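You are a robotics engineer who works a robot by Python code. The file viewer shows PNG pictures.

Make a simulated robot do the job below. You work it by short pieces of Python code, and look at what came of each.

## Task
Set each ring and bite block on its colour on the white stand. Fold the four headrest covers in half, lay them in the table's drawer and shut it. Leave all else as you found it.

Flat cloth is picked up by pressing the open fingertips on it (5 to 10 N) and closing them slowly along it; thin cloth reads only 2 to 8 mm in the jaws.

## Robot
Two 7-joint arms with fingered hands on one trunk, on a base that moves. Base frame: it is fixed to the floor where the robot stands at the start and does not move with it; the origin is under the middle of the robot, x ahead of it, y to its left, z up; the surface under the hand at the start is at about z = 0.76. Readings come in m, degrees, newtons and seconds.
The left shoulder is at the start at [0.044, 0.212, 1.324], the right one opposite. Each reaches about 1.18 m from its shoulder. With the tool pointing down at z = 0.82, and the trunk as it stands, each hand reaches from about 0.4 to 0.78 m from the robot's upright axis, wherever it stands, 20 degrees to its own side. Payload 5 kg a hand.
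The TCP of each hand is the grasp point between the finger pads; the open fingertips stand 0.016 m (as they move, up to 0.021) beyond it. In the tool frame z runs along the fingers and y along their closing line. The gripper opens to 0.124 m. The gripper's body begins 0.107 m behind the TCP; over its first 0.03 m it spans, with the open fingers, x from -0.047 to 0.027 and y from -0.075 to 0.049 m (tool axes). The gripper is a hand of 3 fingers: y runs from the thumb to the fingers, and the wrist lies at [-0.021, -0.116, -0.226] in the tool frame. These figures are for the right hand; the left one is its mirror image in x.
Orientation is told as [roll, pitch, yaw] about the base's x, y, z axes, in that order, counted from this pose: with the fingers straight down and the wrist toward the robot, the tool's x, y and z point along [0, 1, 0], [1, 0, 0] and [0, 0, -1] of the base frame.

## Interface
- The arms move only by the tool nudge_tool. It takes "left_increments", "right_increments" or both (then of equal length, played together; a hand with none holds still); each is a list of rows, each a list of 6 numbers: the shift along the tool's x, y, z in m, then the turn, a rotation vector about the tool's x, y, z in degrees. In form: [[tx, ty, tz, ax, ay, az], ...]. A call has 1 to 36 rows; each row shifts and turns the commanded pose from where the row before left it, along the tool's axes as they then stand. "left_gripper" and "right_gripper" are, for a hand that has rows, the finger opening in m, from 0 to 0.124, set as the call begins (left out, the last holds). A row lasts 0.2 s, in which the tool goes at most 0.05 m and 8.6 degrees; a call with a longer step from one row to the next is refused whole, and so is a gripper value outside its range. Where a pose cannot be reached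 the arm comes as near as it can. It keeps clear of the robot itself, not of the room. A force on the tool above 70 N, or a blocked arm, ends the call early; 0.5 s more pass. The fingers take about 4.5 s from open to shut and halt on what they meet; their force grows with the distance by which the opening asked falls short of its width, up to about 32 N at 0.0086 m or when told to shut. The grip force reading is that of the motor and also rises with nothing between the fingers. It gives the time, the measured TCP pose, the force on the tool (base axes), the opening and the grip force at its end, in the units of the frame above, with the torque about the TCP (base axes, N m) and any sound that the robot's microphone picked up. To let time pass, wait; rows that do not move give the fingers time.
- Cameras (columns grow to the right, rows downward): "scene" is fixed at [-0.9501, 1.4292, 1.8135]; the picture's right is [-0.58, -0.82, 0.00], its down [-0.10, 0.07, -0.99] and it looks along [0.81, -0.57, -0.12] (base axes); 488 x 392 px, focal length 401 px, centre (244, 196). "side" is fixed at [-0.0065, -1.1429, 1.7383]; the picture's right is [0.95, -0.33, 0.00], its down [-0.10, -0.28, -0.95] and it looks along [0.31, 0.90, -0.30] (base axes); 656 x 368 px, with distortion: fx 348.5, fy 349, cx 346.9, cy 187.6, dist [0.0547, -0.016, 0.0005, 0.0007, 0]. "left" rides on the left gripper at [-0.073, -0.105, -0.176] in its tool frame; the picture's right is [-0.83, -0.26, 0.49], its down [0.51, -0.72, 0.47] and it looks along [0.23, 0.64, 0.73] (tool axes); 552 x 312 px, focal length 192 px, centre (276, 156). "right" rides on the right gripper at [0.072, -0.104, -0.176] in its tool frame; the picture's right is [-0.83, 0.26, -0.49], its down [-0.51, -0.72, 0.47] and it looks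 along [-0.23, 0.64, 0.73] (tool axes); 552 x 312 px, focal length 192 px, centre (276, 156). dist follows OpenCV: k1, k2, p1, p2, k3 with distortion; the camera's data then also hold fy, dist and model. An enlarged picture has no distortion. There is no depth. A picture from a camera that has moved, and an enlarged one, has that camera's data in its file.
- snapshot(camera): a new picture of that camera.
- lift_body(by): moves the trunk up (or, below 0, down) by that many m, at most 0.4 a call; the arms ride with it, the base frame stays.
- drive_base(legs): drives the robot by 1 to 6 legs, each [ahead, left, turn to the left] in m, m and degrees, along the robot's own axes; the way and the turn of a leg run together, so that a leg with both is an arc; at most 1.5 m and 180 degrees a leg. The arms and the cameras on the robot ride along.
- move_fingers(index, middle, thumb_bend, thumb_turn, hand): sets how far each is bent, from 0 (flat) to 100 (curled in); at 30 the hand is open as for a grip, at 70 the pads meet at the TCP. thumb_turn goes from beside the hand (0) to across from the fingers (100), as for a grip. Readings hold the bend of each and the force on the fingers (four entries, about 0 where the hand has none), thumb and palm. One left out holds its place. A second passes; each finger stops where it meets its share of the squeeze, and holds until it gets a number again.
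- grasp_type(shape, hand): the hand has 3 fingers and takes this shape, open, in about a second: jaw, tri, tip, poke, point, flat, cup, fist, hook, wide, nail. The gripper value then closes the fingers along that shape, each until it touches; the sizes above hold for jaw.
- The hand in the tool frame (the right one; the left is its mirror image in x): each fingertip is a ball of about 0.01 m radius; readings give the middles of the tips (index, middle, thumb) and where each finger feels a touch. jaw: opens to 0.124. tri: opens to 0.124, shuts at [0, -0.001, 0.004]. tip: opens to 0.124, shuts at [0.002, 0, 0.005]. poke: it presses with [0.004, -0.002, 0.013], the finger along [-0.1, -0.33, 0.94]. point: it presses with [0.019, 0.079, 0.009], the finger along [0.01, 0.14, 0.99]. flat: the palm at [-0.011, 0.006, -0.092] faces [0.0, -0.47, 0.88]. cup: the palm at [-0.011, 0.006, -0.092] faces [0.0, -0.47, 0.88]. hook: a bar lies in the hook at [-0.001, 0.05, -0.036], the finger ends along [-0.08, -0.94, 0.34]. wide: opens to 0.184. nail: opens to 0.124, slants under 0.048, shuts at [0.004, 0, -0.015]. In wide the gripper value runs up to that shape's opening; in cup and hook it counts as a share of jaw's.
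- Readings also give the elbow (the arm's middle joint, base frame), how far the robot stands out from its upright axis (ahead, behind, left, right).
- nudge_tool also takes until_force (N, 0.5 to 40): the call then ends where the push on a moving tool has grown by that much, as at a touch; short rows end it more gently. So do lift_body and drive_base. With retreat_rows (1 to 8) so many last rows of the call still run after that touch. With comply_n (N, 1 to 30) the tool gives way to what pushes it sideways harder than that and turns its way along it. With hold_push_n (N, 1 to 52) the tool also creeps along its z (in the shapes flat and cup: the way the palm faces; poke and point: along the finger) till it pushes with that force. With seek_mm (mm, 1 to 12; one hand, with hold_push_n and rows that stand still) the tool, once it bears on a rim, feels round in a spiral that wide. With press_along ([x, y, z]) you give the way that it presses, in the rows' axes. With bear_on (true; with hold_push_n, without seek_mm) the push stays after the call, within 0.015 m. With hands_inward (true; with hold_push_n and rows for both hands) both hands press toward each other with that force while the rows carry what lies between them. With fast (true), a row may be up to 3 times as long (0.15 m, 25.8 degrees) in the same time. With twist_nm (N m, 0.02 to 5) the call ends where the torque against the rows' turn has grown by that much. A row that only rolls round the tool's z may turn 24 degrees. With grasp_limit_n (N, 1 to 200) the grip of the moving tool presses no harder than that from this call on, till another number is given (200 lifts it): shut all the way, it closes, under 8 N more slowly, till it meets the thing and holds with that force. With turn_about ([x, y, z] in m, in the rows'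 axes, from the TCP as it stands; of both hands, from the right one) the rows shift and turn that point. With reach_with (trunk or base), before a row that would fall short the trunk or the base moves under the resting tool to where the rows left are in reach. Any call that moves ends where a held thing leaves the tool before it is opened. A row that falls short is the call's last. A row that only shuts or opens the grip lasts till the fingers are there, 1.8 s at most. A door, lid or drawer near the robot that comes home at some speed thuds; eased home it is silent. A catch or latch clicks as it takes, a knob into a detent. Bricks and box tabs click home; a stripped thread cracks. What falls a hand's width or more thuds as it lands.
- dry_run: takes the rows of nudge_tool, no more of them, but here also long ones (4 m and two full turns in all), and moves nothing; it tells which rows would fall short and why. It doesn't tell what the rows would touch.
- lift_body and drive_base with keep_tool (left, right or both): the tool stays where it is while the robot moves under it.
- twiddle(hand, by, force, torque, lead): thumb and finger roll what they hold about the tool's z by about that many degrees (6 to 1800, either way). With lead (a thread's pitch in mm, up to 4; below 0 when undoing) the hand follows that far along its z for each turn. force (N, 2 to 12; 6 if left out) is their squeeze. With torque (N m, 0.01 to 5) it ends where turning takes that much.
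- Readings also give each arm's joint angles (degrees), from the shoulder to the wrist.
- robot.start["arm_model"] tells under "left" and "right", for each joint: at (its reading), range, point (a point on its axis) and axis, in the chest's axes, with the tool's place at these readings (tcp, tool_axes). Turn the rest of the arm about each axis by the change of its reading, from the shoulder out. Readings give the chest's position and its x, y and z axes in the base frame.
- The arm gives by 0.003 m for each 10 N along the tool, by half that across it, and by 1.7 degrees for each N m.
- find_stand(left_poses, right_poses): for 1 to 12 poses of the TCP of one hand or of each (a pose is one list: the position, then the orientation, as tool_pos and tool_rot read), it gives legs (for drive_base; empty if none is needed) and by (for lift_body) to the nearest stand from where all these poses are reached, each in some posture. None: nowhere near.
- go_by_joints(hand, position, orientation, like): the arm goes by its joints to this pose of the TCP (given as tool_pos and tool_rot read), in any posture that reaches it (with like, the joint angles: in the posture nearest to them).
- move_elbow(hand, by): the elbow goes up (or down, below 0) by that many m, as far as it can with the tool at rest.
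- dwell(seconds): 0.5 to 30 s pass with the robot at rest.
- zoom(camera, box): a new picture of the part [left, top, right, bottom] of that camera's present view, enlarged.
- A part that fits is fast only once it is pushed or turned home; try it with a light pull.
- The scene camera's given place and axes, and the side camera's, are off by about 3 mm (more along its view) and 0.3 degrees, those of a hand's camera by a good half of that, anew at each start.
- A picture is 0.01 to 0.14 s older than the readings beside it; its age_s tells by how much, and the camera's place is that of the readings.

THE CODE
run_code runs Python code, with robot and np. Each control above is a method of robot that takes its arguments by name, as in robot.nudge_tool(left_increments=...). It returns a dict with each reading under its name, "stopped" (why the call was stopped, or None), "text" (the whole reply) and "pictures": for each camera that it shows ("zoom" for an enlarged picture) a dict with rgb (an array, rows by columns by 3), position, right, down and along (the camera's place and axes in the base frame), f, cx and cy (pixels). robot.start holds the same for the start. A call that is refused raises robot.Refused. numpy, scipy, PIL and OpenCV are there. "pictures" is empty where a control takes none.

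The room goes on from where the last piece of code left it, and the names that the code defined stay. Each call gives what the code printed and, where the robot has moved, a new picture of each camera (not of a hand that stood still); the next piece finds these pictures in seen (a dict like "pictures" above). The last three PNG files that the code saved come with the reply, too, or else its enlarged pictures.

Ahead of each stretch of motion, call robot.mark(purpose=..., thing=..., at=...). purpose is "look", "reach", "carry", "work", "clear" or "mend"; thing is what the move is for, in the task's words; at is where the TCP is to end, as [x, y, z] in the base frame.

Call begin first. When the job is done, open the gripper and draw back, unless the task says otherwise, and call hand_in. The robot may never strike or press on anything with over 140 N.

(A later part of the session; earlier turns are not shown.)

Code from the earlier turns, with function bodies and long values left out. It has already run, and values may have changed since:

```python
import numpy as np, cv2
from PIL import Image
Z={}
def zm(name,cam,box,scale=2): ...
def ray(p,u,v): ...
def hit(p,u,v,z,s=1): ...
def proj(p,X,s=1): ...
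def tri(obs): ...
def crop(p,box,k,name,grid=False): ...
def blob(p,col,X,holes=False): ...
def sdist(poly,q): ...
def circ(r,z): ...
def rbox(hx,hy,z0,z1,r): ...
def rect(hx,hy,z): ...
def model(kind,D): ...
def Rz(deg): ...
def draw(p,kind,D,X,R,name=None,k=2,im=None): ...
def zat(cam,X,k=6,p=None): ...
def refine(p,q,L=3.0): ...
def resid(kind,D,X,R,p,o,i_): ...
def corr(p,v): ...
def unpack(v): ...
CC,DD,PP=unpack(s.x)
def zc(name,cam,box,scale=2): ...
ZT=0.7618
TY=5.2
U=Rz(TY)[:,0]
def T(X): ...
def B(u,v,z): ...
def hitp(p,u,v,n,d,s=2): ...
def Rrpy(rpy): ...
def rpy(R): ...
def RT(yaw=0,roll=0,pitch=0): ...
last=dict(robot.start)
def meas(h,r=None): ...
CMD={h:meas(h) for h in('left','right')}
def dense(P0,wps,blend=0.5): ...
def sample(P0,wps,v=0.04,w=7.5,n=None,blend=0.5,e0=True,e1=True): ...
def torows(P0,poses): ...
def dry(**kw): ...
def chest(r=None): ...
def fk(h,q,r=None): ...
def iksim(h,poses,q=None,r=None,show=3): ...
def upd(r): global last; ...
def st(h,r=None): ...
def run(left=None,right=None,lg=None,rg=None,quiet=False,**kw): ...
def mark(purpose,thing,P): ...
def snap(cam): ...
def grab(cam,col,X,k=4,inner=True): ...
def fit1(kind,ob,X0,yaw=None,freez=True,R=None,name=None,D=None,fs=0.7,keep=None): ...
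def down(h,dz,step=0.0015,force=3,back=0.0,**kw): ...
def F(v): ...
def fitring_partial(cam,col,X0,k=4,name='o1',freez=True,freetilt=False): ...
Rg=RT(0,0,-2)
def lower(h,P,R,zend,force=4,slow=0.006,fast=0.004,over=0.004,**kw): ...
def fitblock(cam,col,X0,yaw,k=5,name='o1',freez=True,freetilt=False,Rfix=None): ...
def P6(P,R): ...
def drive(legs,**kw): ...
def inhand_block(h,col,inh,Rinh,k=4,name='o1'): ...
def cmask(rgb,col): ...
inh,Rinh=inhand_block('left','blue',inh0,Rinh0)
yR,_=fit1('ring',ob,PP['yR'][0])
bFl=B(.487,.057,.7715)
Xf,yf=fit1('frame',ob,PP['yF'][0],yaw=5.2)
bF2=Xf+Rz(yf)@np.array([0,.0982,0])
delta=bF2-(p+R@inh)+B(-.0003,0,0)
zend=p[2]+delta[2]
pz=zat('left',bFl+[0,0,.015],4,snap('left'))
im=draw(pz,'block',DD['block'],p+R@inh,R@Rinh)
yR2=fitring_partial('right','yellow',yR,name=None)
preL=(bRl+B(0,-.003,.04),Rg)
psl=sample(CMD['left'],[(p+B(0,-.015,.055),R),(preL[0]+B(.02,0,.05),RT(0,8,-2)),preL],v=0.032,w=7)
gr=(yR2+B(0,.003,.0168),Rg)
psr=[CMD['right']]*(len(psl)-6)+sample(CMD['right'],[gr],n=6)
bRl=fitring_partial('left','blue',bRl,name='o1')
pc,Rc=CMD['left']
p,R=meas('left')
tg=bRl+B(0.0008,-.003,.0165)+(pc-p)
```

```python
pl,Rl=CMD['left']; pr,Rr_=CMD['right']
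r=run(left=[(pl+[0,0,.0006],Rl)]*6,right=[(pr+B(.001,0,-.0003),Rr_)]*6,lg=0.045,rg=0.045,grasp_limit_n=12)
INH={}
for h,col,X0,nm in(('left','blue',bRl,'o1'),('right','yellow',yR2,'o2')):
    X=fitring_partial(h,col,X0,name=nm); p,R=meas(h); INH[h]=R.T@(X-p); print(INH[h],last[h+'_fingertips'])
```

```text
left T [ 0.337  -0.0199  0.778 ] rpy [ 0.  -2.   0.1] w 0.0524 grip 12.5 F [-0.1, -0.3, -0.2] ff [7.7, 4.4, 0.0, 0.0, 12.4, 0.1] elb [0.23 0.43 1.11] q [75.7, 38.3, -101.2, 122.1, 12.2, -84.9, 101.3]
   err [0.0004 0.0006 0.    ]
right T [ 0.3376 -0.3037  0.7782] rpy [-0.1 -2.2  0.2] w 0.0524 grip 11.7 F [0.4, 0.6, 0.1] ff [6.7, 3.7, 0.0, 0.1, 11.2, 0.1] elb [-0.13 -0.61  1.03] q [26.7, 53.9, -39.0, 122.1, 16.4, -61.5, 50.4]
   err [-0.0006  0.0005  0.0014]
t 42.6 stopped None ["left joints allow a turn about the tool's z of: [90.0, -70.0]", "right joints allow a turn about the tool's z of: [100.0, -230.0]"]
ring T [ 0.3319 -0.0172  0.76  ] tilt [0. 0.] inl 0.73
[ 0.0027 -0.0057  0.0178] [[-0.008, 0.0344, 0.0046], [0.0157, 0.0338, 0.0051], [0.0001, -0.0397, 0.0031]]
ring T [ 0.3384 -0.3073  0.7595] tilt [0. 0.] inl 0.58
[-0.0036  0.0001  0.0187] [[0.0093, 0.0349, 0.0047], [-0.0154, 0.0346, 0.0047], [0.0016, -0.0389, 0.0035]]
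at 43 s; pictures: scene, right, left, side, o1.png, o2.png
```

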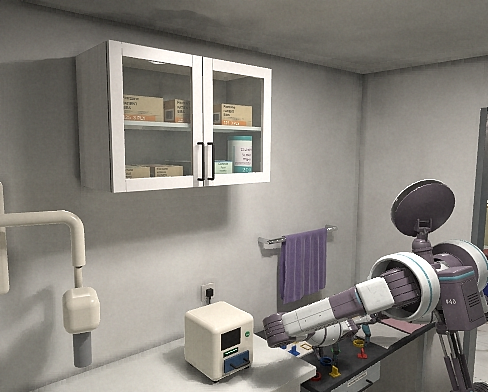

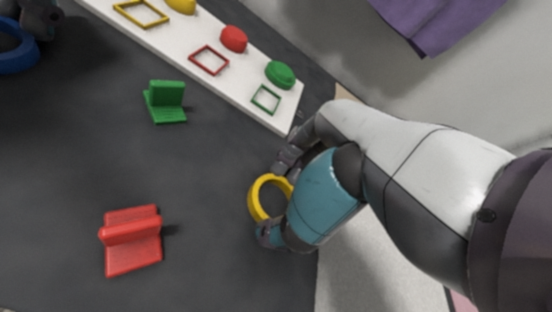

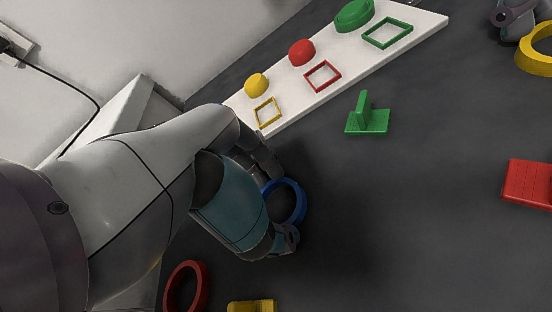

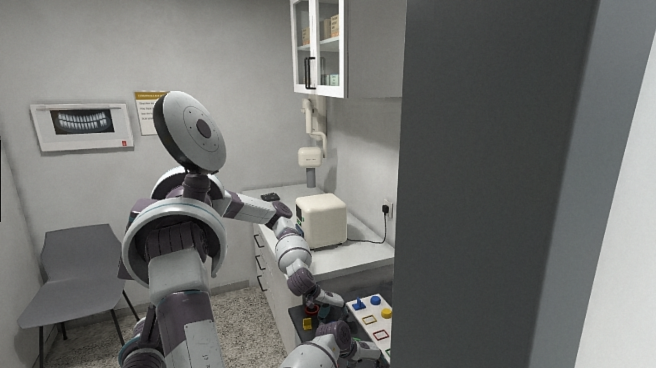

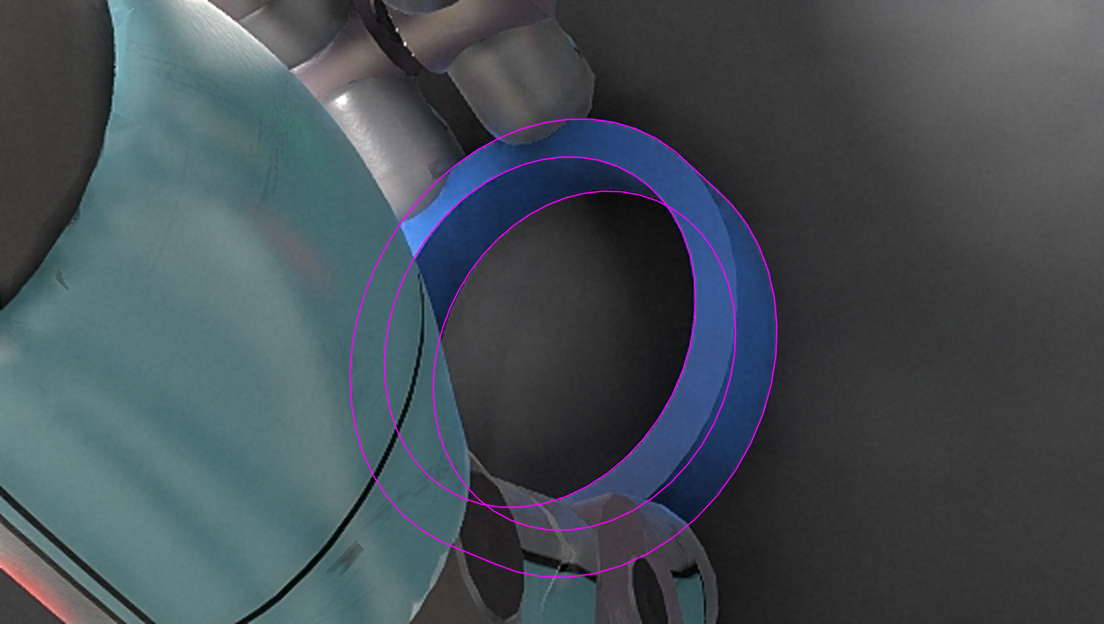

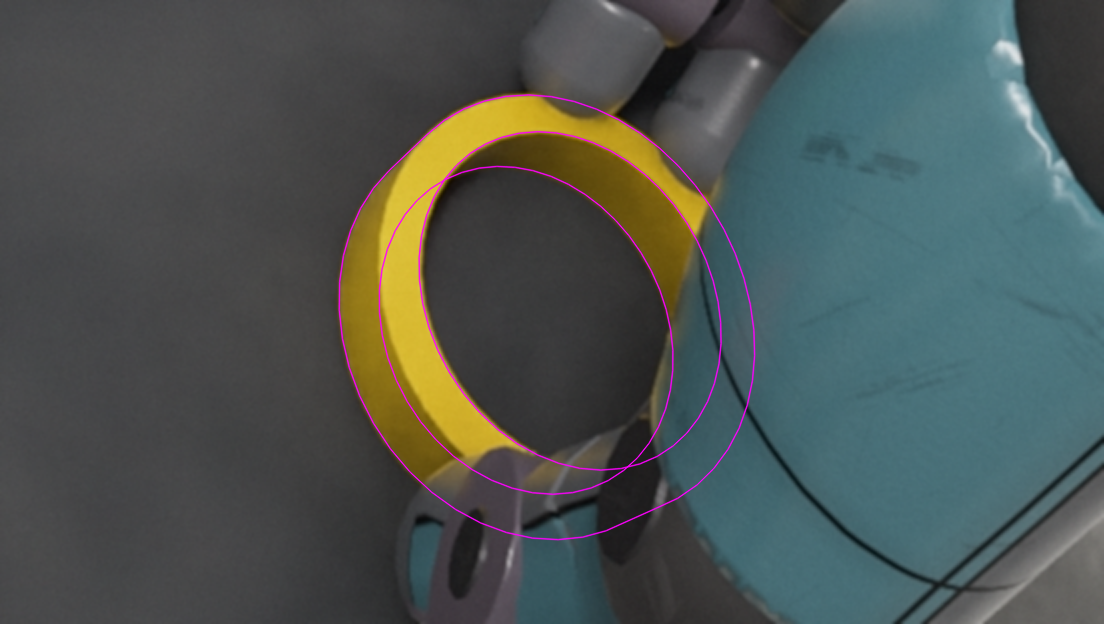

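```python
for h,col,X0 in(('left','blue',np.r_[B(.332,-.017,0)[:2],.759]),('right','yellow',yR2)):
    X=fitring_partial(h,col,X0,name=None,freez=False); p,R=meas(h); INH[h]=R.T@(X-p); print(INH[h])
h_=Z['h']; i_=Z['i']
print('scanner', T(hitp(h_,533,310,U,0.37)),T(hitp(h_,533,590,U,0.37)),T(hitp(h_,290,400,U,0.37)))
bPl=B(.566,.056,.7705)
for yaw in(0,-20):
    Rq=RT(yaw,0,-2); hov=bPl+[0,0,.028]-Rq@INH['left']
    ps=sample(CMD['left'],[(CMD['left'][0]+B(.01,0,.065),Rg),(hov+B(-.02,0,.03),Rq),(hov,Rq)],v=0.036)
    iksim('left',ps+[(hov-[0,0,.028],Rq)],show=4)
```

```text
ring T [ 0.3325 -0.017   0.759 ] tilt [0. 0.] inl 0.7
[ 0.0029 -0.0051  0.0188]
ring T [ 0.338  -0.3072  0.7603] tilt [0. 0.] inl 0.53
[-0.0034 -0.0003  0.0179]
scanner [0.37   0.4385 1.1087] [0.37   0.4362 0.9154] [0.37   0.6341 1.1074]
0 tcp [ 0.34 -0.02  0.79] elb [0.23 0.43 1.11] wr [0.21 0.   1.01] [  77.   38. -101.  123.   13.  -86.  101.] 0.0
4 tcp [0.43 0.01 0.84] elb [0.24 0.46 1.16] wr [0.3  0.03 1.07] [ 83.  42. -96. 119.  23. -79.  93.] 0.0
8 tcp [0.55 0.05 0.84] elb [0.25 0.46 1.18] wr [0.43 0.07 1.06] [ 87.  43. -94. 104.  30. -66.  83.] 0.0
11 tcp [0.57 0.05 0.79] elb [0.25 0.44 1.16] wr [0.45 0.07 1.01] [ 84.  40. -95.  97.  27. -61.  83.] 0.0
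0 tcp [ 0.34 -0.02  0.79] elb [0.23 0.43 1.11] wr [0.21 0.   1.01] [  77.   38. -101.  123.   13.  -86.  101.] 0.0
4 tcp [0.42 0.01 0.84] elb [0.23 0.47 1.17] wr [0.31 0.05 1.07] [ 84.  44. -98. 120.  23. -73.  87.] 0.0
8 tcp [0.55 0.05 0.84] elb [0.24 0.48 1.21] wr [0.44 0.11 1.06] [ 90.  46. -99. 103.  35. -49.  65.] 0.0
11 tcp [0.57 0.05 0.79] elb [0.25 0.46 1.19] wr [0.46 0.11 1.01] [  87.   43. -100.   96.   33.  -44.   65.] 0.0
at 43 s; pictures: 164_zoom.png, 166_zoom.png
```

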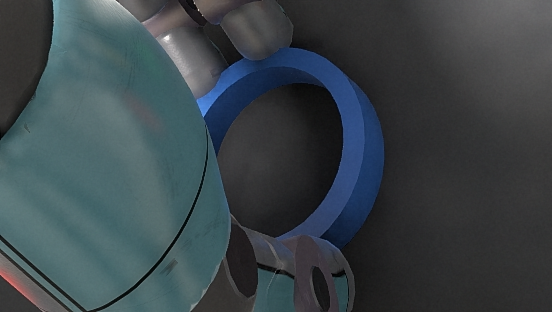

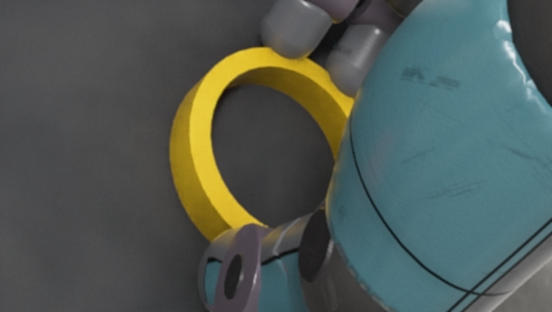

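```python
Rq=RT(-22,0,-2); hov=bPl+[0,0,.028]-Rq@INH['left']
ps=sample(CMD['left'],[(CMD['left'][0]+B(.015,0,.078),Rg),(hov+B(0,0,.04),Rq),(hov,Rq)],v=0.036)
mark('carry','blue ring',hov-[0,0,.028])
r=run(left=ps)
def check_ring(h,Xp,name='o1'):
    p,R=meas(h); pz=zat(h,p+R@INH[h],3,snap(h))
    im=draw(pz,'ring',DD['ring'],p+R@INH[h],np.eye(3)); draw(pz,'peg',DD['peg'],Xp,np.eye(3),name,im=im); print('ring',T(p+R@INH[h]),'peg',T(Xp))
ob=grab('left','yellow',PP['yF'][0]+[0,0,.003],3); Xf,yf=fit1('frame',ob,PP['yF'][0],yaw=5.2)
ob=grab('left','yellow',PP['yP'][0]+[0,0,.012],3,False); Xp,_=fit1('peg',ob,np.r_[PP['yP'][0][:2],0.771],freez=False)
bP2=Xp+B(0,.0982,0)
check_ring('left',bP2)
zc('o2','side',[340,275,440,336],2)
```

```text
left T [0.5693 0.0516 0.8169] rpy [ -0.4  -1.8 -21.8] w 0.0521 grip 12.0 F [0.3, -0.2, -0.2] ff [7.7, 4.4, 0.0, 0.0, 12.3, 0.0] elb [0.24 0.47 1.2 ] q [88.5, 44.1, -98.5, 97.3, 37.2, -44.7, 60.7]
   err [ 0.0003 -0.     -0.0006]
t 45.3 stopped None ["left joints allow a turn about the tool's z of: [30.0, -140.0]"]
frame T [ 0.4837 -0.0413  0.7695] yawT -0.5 med 0.4 inl 0.74
peg T [ 0.5649 -0.0409  0.771 ] yawT  med 0.21 inl 0.86
ring [0.5662 0.0559 0.7979] peg [0.5649 0.0573 0.771 ]
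at 45 s; pictures: scene, left, side, o1.png, o2.png
```

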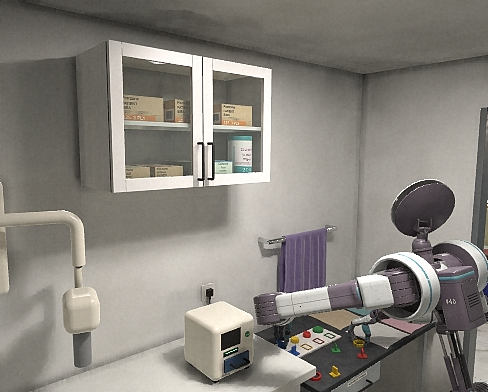

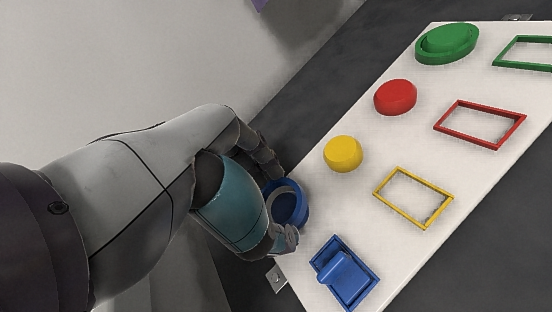

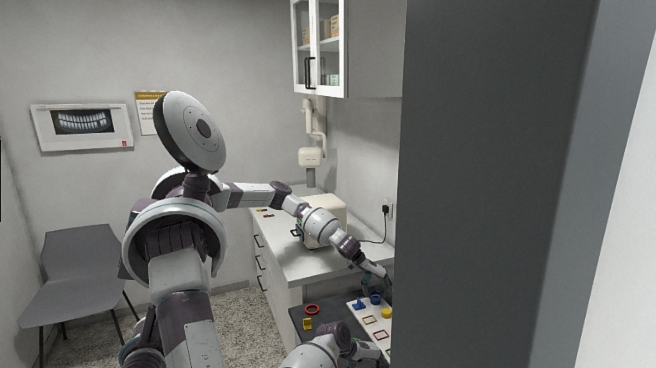

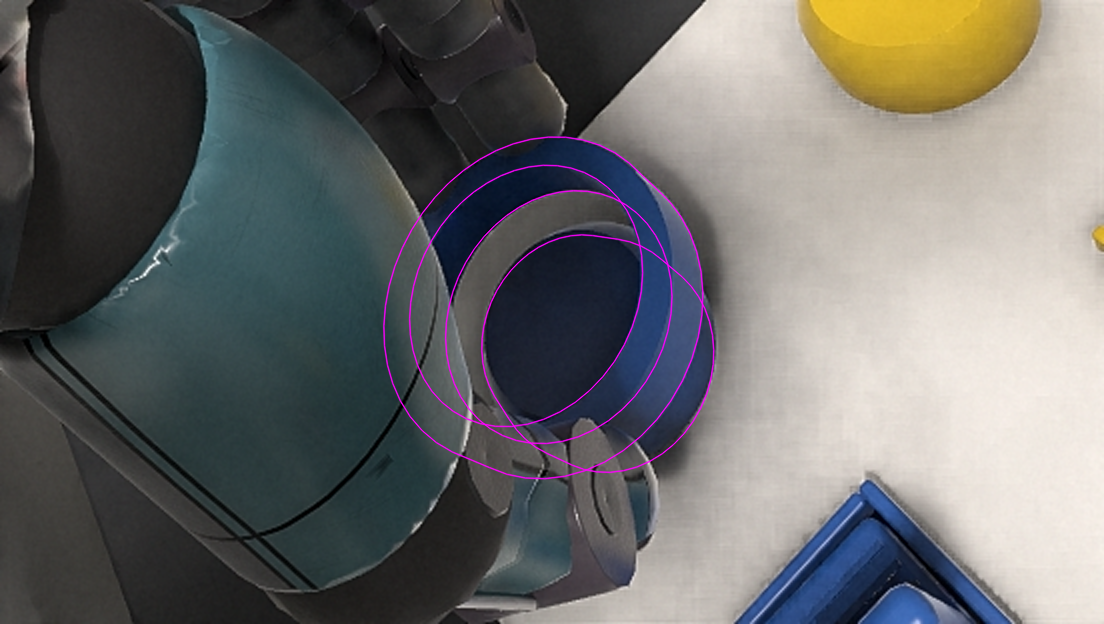

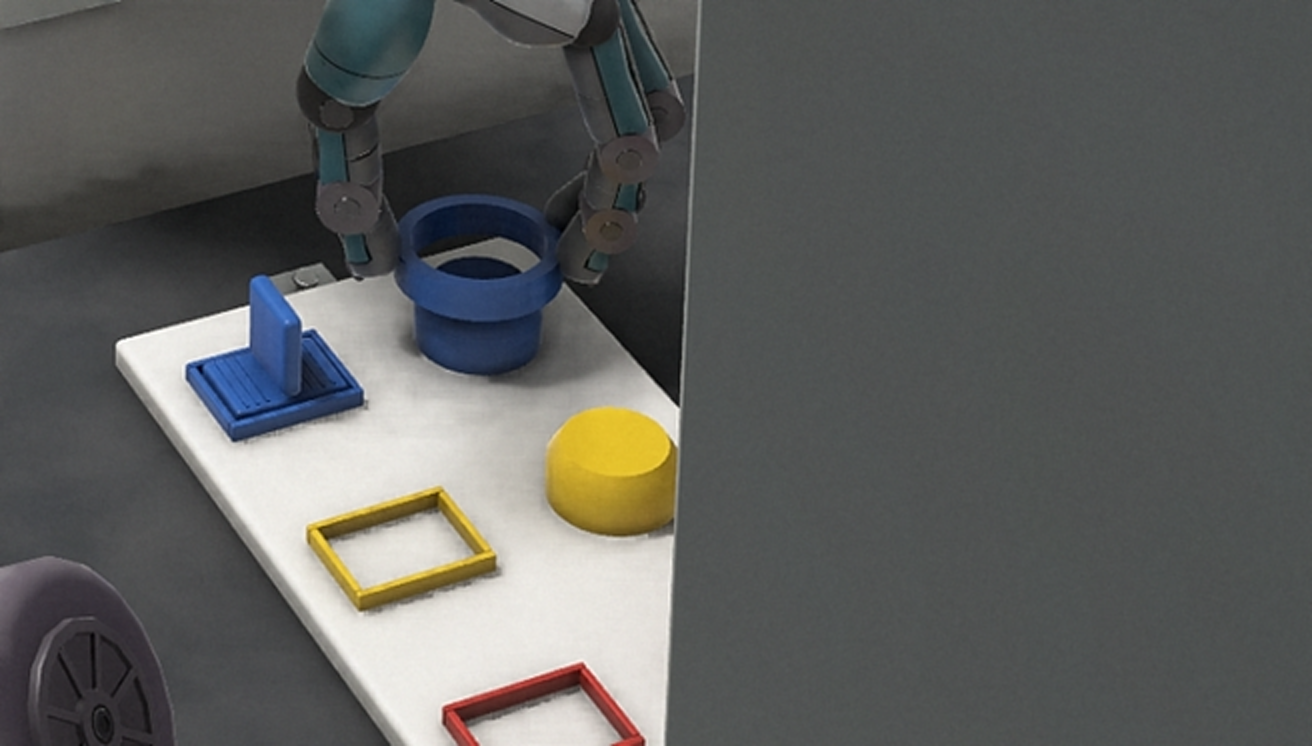

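```python
def seat(h,Xp,slow=0.003):
    pc,Rc=CMD[h]; p,R=meas(h); delta=Xp-(p+R@INH[h])
    r=lower(h,pc+delta,Rc,p[2]+delta[2],slow=slow,force=3)
    p,R=meas(h); e=p+R@INH[h]-Xp; print('seat error',T(e)); return e
e=seat('left',B(.5655,.0568,.771))
X0=B(.29,.125,ZT); p=corr(zat('side',X0,6),CC['side']); o,i_=blob(p,'red',X0); rR,_=fit1('ring',(p,refine(p,o),refine(p,i_)),X0,freez=False,name='o1')
```

```text
left T [0.5687 0.0517 0.7894] rpy [ -0.3  -1.8 -21.8] w 0.0521 grip 12.3 F [-0.3, -0.2, 0.0] ff [7.5, 4.6, 0.0, 0.0, 12.0, 0.1] elb [0.24 0.46 1.18] q [86.8, 43.1, -99.0, 95.4, 35.0, -43.1, 61.9]
   err [ 0.0004 -0.0009  0.0043]
t 48.0 stopped stopped in row 11 (left hand): the force on the tool changed by as much as was asked; the commanded pose now lies on the row's line, as far along as the tool got ["left joints allow a turn about the tool's z of: [30.0, -140.0]", "stopped in row 11 (left hand): the force on the tool changed by as much as was asked; the commanded pose now lies on the row's line, as far along as the tool got"]
seat error [ 0.0001 -0.0008 -0.0006]
ring T [0.2883 0.1269 0.7618] yawT  med 0.12 inl 0.99
at 48 s; pictures: scene, left, side, o1.png
```

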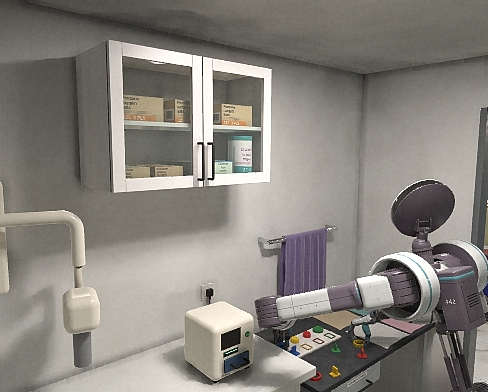

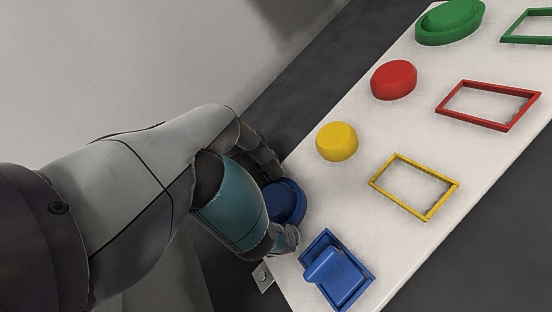

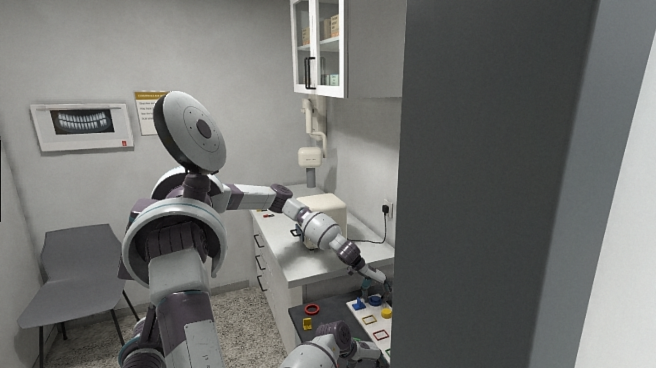

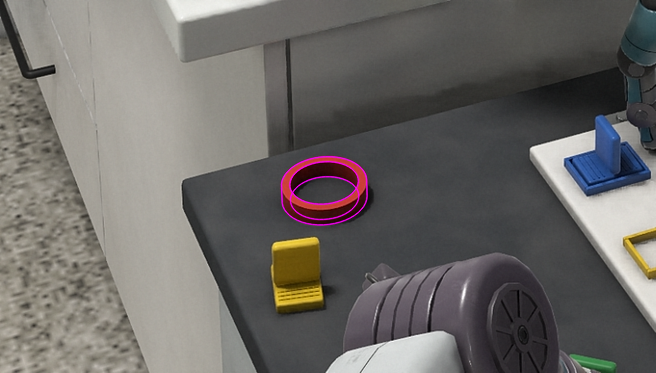

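```python
p,R=CMD['left']
mark('clear','blue ring',p+[0,0,.06])
r=run(left=[(p,R)],lg=0.07,quiet=True)
rRl=B(.2888,.128,.759)
preL=(rRl+B(0.003,-.003,.04),Rg)
psl=sample(CMD['left'],[(p+B(0,0,.08),R),(preL[0]+B(.02,0,.06),Rg),preL],v=0.038)
yPr=B(.568,-.047,.7723); Rq=RT(15,0,-2); hov=yPr+[0,0,.028]-Rq@INH['right']
psr=[CMD['right']]*3+sample(CMD['right'],[(CMD['right'][0]+B(.015,0.01,.075),Rg),(hov+B(0,-.02,.035),Rq),(hov,Rq)],v=0.038)
print(len(psl),len(psr))
n=max(len(psl),len(psr)); print(dry(left=psl+[psl[-1]]*(n-len(psl)),right=psr+[psr[-1]]*(n-len(psr)))['text'].split('\n')[0])
mark('carry','yellow ring',hov-[0,0,.028])
r=run(left=psl,right=psr,lg=0.09)
check_ring('right',yPr)
ob=grab('right','blue',PP['bP'][0]+[0,0,.008],2.5,False); 
pz=ob[0]; 
rRl=fitring_partial('left','red',rRl,name='o2')
```

```text
t 49.4 stopped None ["left joints allow a turn about the tool's z of: [30.0, -140.0]"]
12 16
every row is in reach
left T [0.2921 0.1262 0.798 ] rpy [ 0.2 -2.1 -0.5] w 0.0897 grip 0.0 F [0.1, 0.4, -0.2] ff [0.0, 0.0, 0.0, 0.1, 0.0, 0.0] elb [0.13 0.57 1.16] q [73.5, 59.3, -102.4, 133.9, 6.1, -76.6, 98.2]
   err [ 0.0003  0.0012 -0.001 ]
right T [ 0.5653 -0.0419  0.8202] rpy [-0.2 -2.3 15.3] w 0.0524 grip 12.0 F [0.0, 0.4, -0.2] ff [7.4, 4.3, 0.0, 0.0, 11.7, 0.0] elb [ 0.13 -0.39  0.98] q [56.8, 19.6, -52.3, 92.0, 21.7, -67.6, 32.0]
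   err [-0.0015  0.0019  0.002 ]
t 53.1 stopped None ["left joints allow a turn about the tool's z of: [80.0, -80.0]", "right joints allow a turn about the tool's z of: [120.0, -190.0]"]
ring [ 0.5666 -0.0452  0.8023] peg [ 0.568  -0.047   0.7723]
ring T [0.2892 0.127  0.7602] tilt [0. 0.] inl 0.88
at 53 s; pictures: scene, right, left, side, o1.png, o2.png
```

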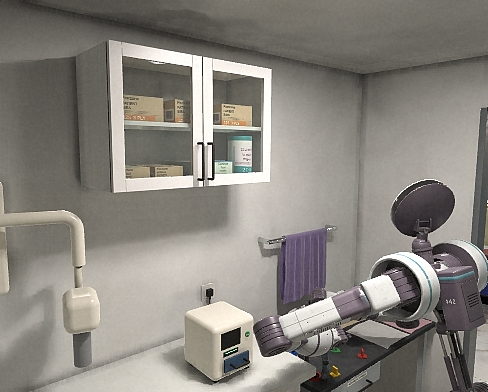

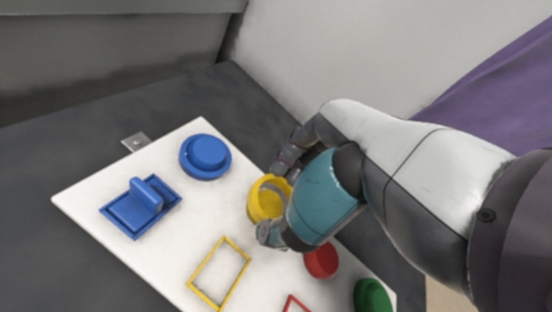

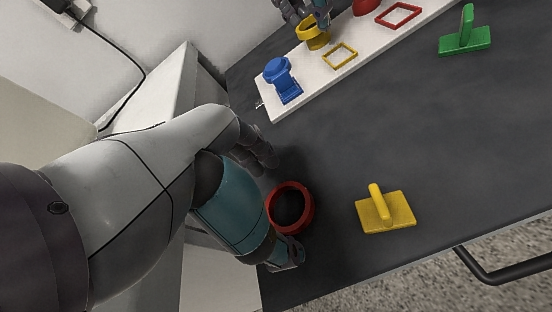

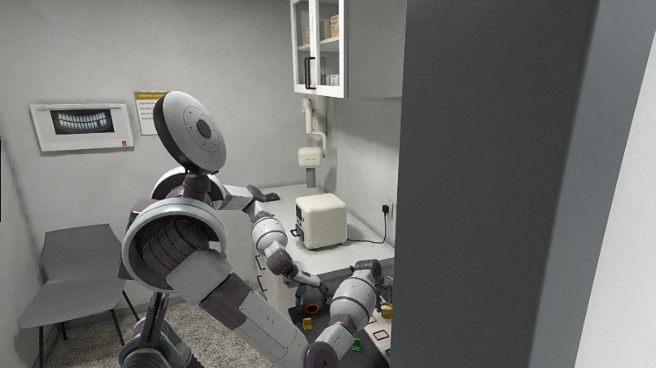

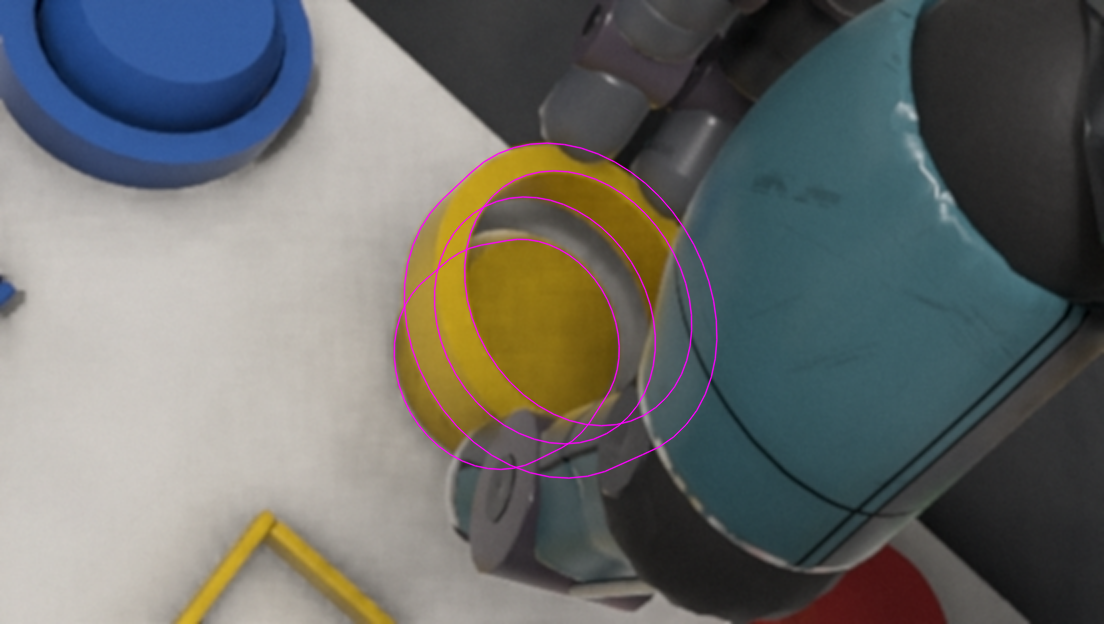

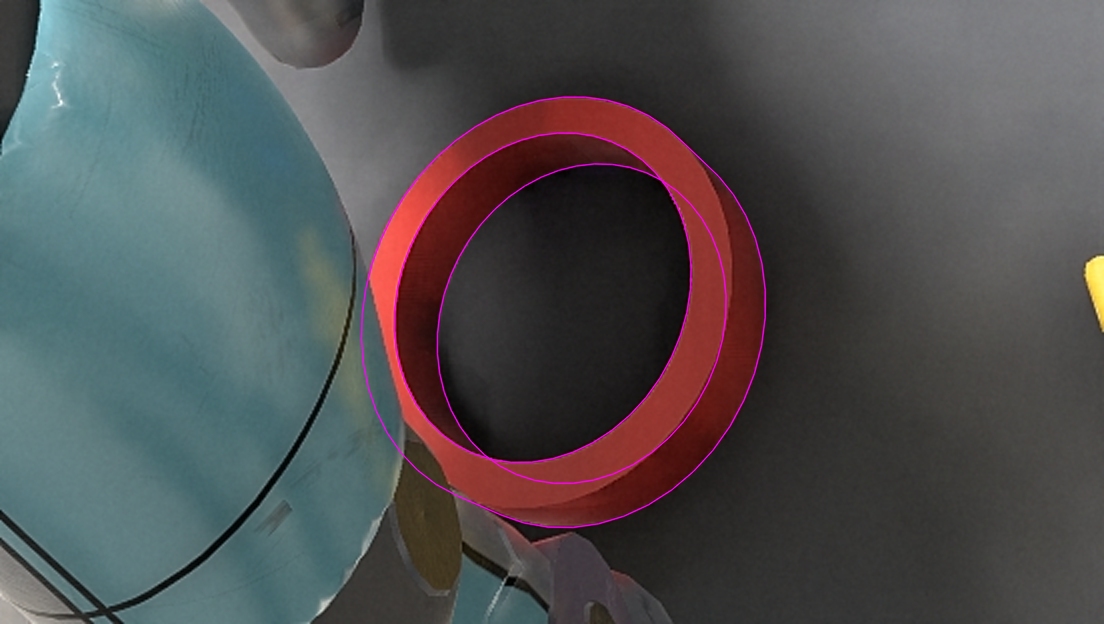

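```python
Hl=snap('left'); Z['hl']=robot.zoom(camera='left',box=[400,200,552,312])['pictures']['zoom']
Image.fromarray(cv2.resize(Z['hl']['rgb'],None,fx=2,fy=2,interpolation=cv2.INTER_CUBIC)).save('o3.png')
yBl,RyB=fitblock('left','yellow',PP['yB'][0],83.6,k=3,name='o2')
mark('carry','yellow ring',hov-[0,0,.028])
e=seat('right',B(.5682,-.0465,.7723))
```

```text
block T [0.2387 0.0396 0.7612] yawT 77.3 tilt [0. 0.] inl 0.91
right T [ 0.5669 -0.0432  0.7908] rpy [-0.2 -2.4 15.3] w 0.0524 grip 12.7 F [0.5, 0.4, 1.1] ff [7.3, 5.6, 0.0, 0.0, 11.9, 0.0] elb [ 0.12 -0.38  0.97] q [55.4, 19.1, -52.5, 89.3, 20.5, -64.5, 31.6]
   err [-0.0014  0.002   0.005 ]
t 56.3 stopped stopped in row 13 (right hand): the force on the tool changed by as much as was asked; the commanded pose now lies on the row's line, as far along as the tool got ["right joints allow a turn about the tool's z of: [130.0, -190.0]", "stopped in row 13 (right hand): the force on the tool changed by as much as was asked; the commanded pose now lies on the row's line, as far along as the tool got"]
seat error [0.0001 0.0001 0.0006]
at 56 s; pictures: scene, right, side, o3.png, o2.png
```

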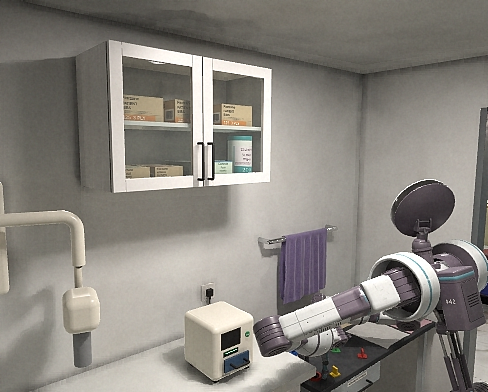

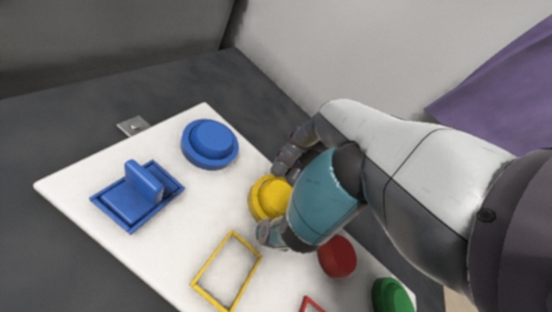

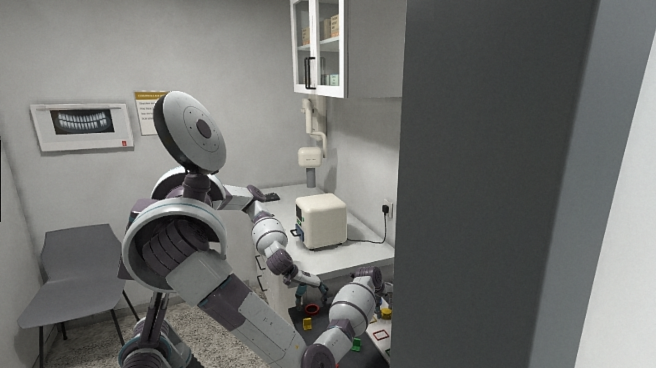

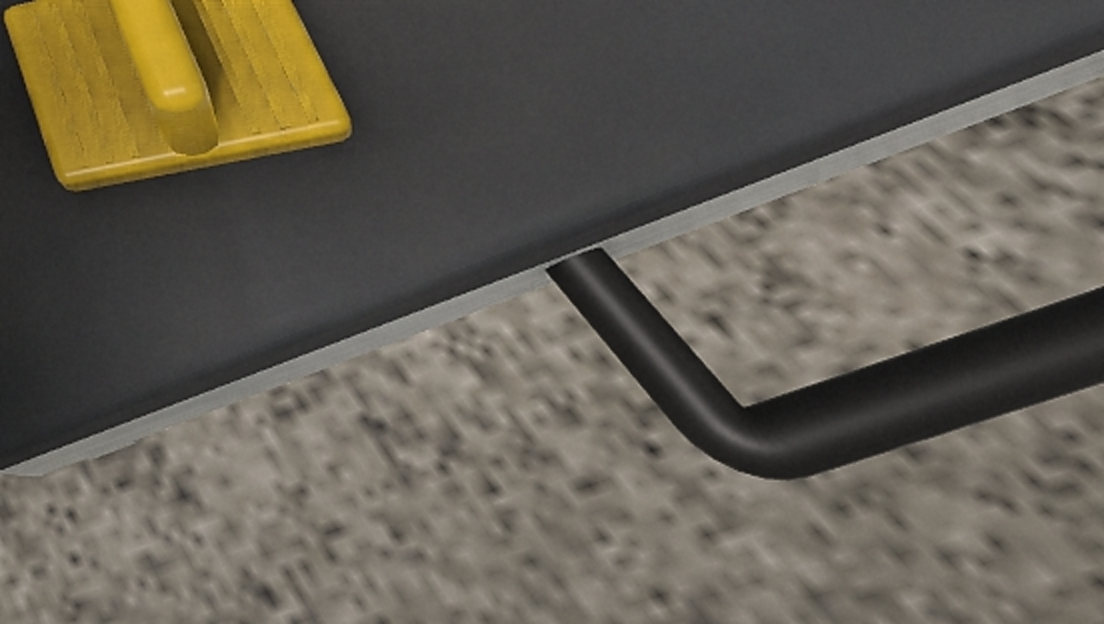

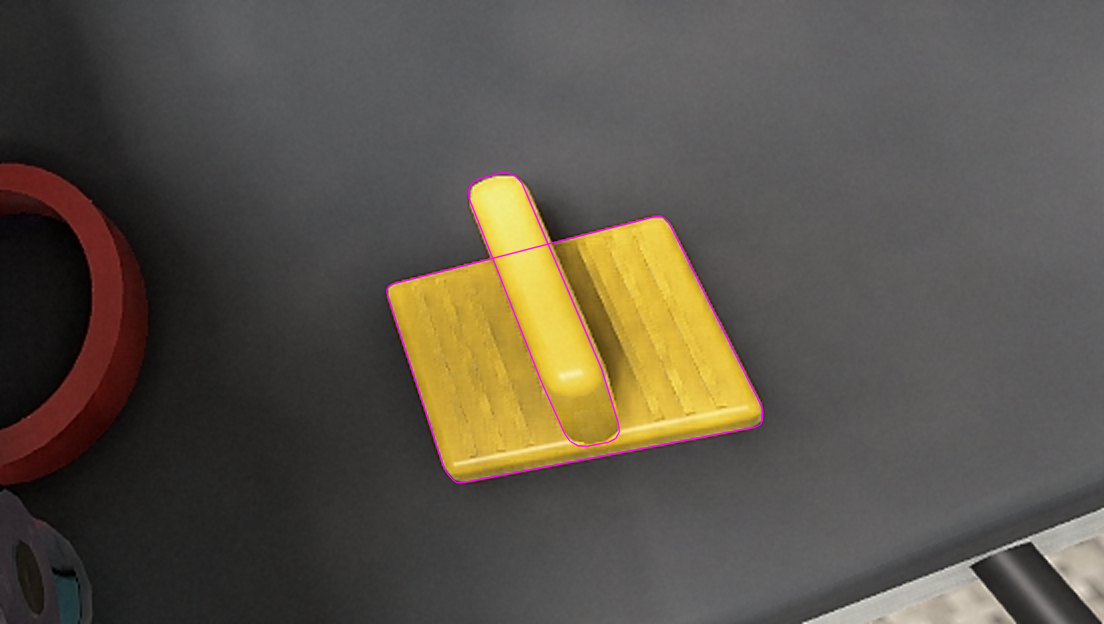

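```python
pc,Rc=CMD['left']; p,R=meas('left')
tg=rRl+B(0.004,-.003,.0187)+(pc-p)
pr,Rr_=CMD['right']
mark('reach','red ring',tg)
r=run(left=sample(CMD['left'],[(tg,Rg)],n=6),right=[(pr,Rr_)]*6,rg=0.07)
rBr=B(.2535,-.2073,.7603); Rq=RT(41)
pre=(rBr+[0,0,.062]-Rq@np.array([-.0037,-.002,0]),Rq)
psr=sample(CMD['right'],[(pr+B(0,0,.075),Rr_),(pre[0]+B(.02,0,.04),Rq),pre],v=0.04)
mark('reach','red bite block',pre[0]-[0,0,.03])
r=run(left=[(tg,Rg)],right=psr,lg=0.045,rg=0.04,grasp_limit_n=12)
X=fitring_partial('left','red',rRl,name='o1',freez=False); p,R=meas('left'); INH['left']=R.T@(X-p); print(INH['left'],last['left_fingertips'])
rBr,RrB=fitblock('right','red',rBr,46.2,k=4,name='o2')
```

```text
left T [0.2931 0.1247 0.7792] rpy [ 0.2 -2.1 -0.5] w 0.0897 grip 0.0 F [0.2, 0.0, -0.1] ff [0.0, 0.0, 0.0, 0.0, 0.1, 0.0] elb [0.13 0.56 1.15] q [71.8, 58.3, -102.5, 131.9, 4.6, -75.7, 98.7]
   err [ 0.0002  0.002  -0.0006]
right T [ 0.567  -0.0431  0.7906] rpy [-0.2 -2.3 15.3] w 0.0688 grip 0.1 F [0.1, 0.7, 0.2] ff [0.0, 0.0, 0.1, 0.1, 0.0, 0.1] elb [ 0.12 -0.38  0.97] q [55.4, 19.1, -52.5, 89.3, 20.6, -64.5, 31.5]
   err [ 0.0001  0.0001 -0.0002]
t 57.8 stopped None ["left joints allow a turn about the tool's z of: [80.0, -80.0]", "right joints allow a turn about the tool's z of: [130.0, -190.0]"]
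left T [0.2932 0.1246 0.7794] rpy [ 0.2 -2.2 -0.5] w 0.054 grip 12.0 F [0.1, 0.0, 0.0] ff [7.1, 3.9, 0.0, 0.0, 11.3, 0.0] elb [0.13 0.56 1.15] q [71.9, 58.3, -102.5, 131.9, 4.6, -75.6, 98.7]
   err [ 0.0003  0.0019 -0.0004]
right T [ 0.2524 -0.2028  0.8227] rpy [ 0.   0.2 40.8] w 0.0395 grip 0.1 F [-0.4, 0.3, 0.3] ff [0.0, 0.0, 0.0, 0.0, 0.1, 0.1] elb [-0.11 -0.63  1.07] q [34.2, 59.3, -48.5, 131.2, 39.7, -54.0, 15.8]
   err [-0.0002  0.0004  0.0004]
t 60.9 stopped None ["left joints allow a turn about the tool's z of: [80.0, -80.0]", "right joints allow a turn about the tool's z of: [140.0, -240.0]"]
ring T [0.29   0.1265 0.7602] tilt [0. 0.] inl 0.76
[ 0.0017 -0.004   0.0191] [[-0.0075, 0.0365, 0.005], [0.0162, 0.0348, 0.0052], [-0.0001, -0.0396, 0.0028]]
block T [ 0.2518 -0.2063  0.7632] yawT 40.3 tilt [0. 0.] inl 0.71
at 61 s; pictures: scene, right, left, side, o1.png, o2.png
```

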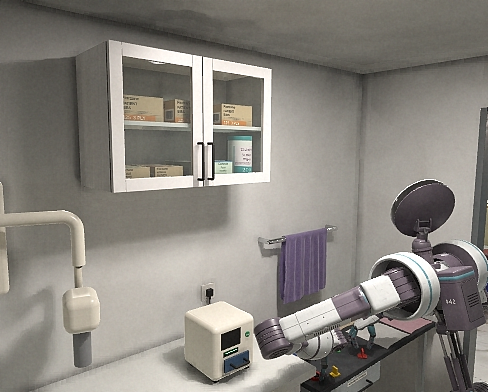

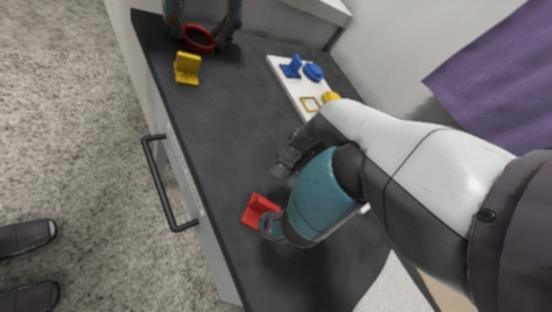

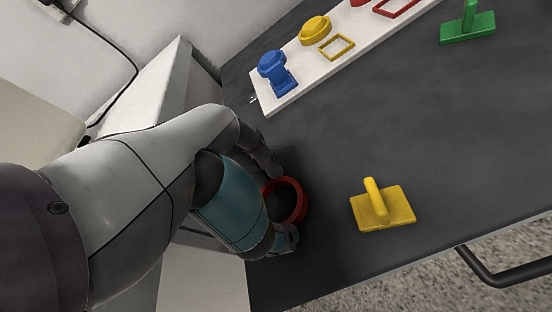

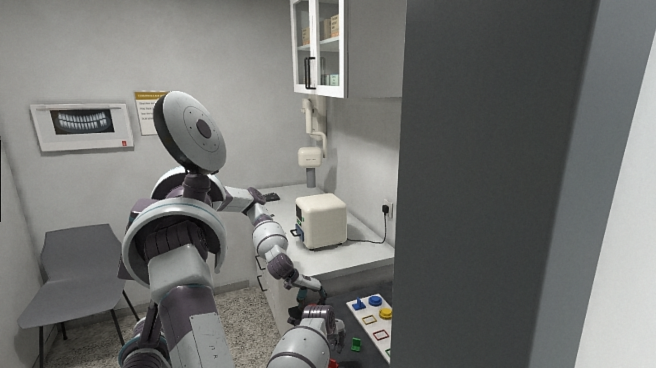

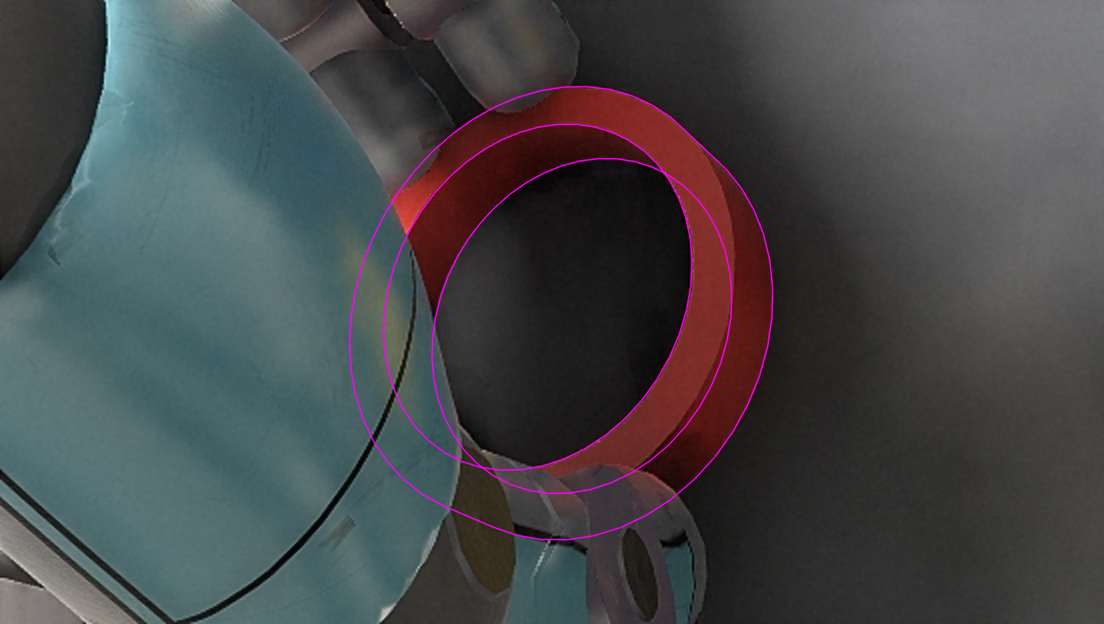

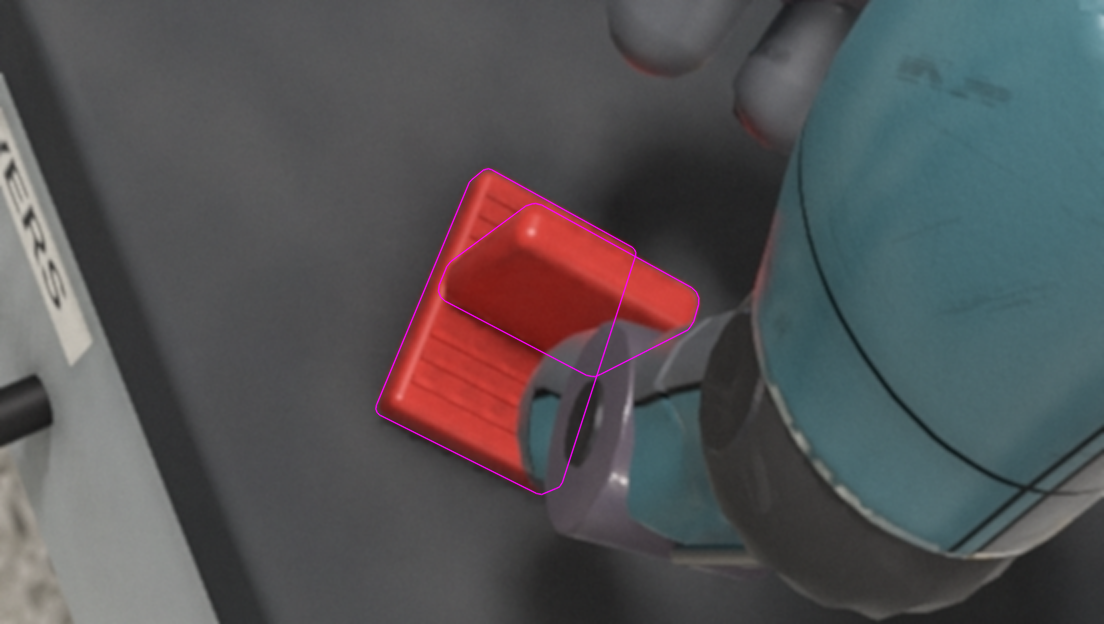

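```python
Z['hr']=robot.zoom(camera='right',box=[60,100,260,312])['pictures']['zoom']
Image.fromarray(cv2.resize(Z['hr']['rgb'],None,fx=2,fy=2,interpolation=cv2.INTER_CUBIC)).save('o3.png')
rBr,RrB=fitblock('right','red',np.r_[rBr[:2],.7605],45.5,k=4,name=None,freez=False)
def yawT(R): return np.degrees(np.arctan2(R[1,0],R[0,0]))-TY
Rq=RT(yawT(RrB)); pc,Rc=CMD['right']; p,R=meas('right')
G=rBr+[0,0,.026]-Rq@np.array([-.0037,-.001,.005])+(pc-p)
rPl=B(.565,-.1395,.771); Rl=RT(-22,0,-2); hov=rPl+[0,0,.028]-Rl@INH['left']
psl=sample(CMD['left'],[(CMD['left'][0]+B(.01,-.01,.085),Rg),(hov+B(-.005,.01,.04),Rl),(hov,Rl)],v=0.04)
psr=sample(CMD['right'],[(G,Rq)],n=6)
n=len(psl); print(n,dry(left=psl,right=psr+[psr[-1]]*(n-len(psr)))['text'].split('\n')[0])
mark('carry','red ring',hov-[0,0,.028])
r=run(left=psl,right=psr)
ob=grab('left','red',PP['rF'][0]+[0,0,.003],3); Xf,yf=fit1('frame',ob,PP['rF'][0],yaw=5.2)
check_ring('left',rPl)
rBr,RrB=fitblock('right','red',rBr,45.5,k=4,name='o2',freez=False); p,R=meas('right'); print(R.T@(rBr+[0,0,.026]-p))
```

```text
block T [ 0.2534 -0.2059  0.7605] yawT 40.4 tilt [0. 0.] inl 0.55
14 every row is in reach
left T [ 0.5659 -0.1428  0.8176] rpy [  0.1  -2.  -22.7] w 0.054 grip 12.2 F [0.0, -0.1, -0.5] ff [7.1, 3.8, 0.0, 0.0, 11.3, 0.0] elb [0.3  0.32 1.16] q [86.8, 24.5, -95.5, 89.0, 33.9, -54.7, 66.3]
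   err [-0.0015 -0.0004 -0.0006]
right T [ 0.2522 -0.2021  0.7915] rpy [ 0.   0.2 40.2] w 0.0395 grip 0.2 F [-0.3, 0.1, 0.0] ff [0.0, 0.0, 0.1, 0.1, 0.0, 0.0] elb [-0.11 -0.63  1.06] q [32.3, 57.9, -49.4, 128.5, 36.9, -51.7, 15.5]
   err [0.0003 0.0007 0.0004]
t 64.0 stopped None ["left joints allow a turn about the tool's z of: [40.0, -150.0]", "right joints allow a turn about the tool's z of: [120.0, -240.0]"]
frame T [ 0.4842 -0.139   0.7707] yawT -0.4 med 0.53 inl 0.83
ring [ 0.5635 -0.1399  0.7984] peg [ 0.565  -0.1395  0.771 ]
block T [ 0.2538 -0.2058  0.7605] yawT 40.4 tilt [0. 0.] inl 0.6
[-0.0038 -0.0012  0.005 ]
at 64 s; pictures: scene, right, left, side, o3.png, o1.png, o2.png
```

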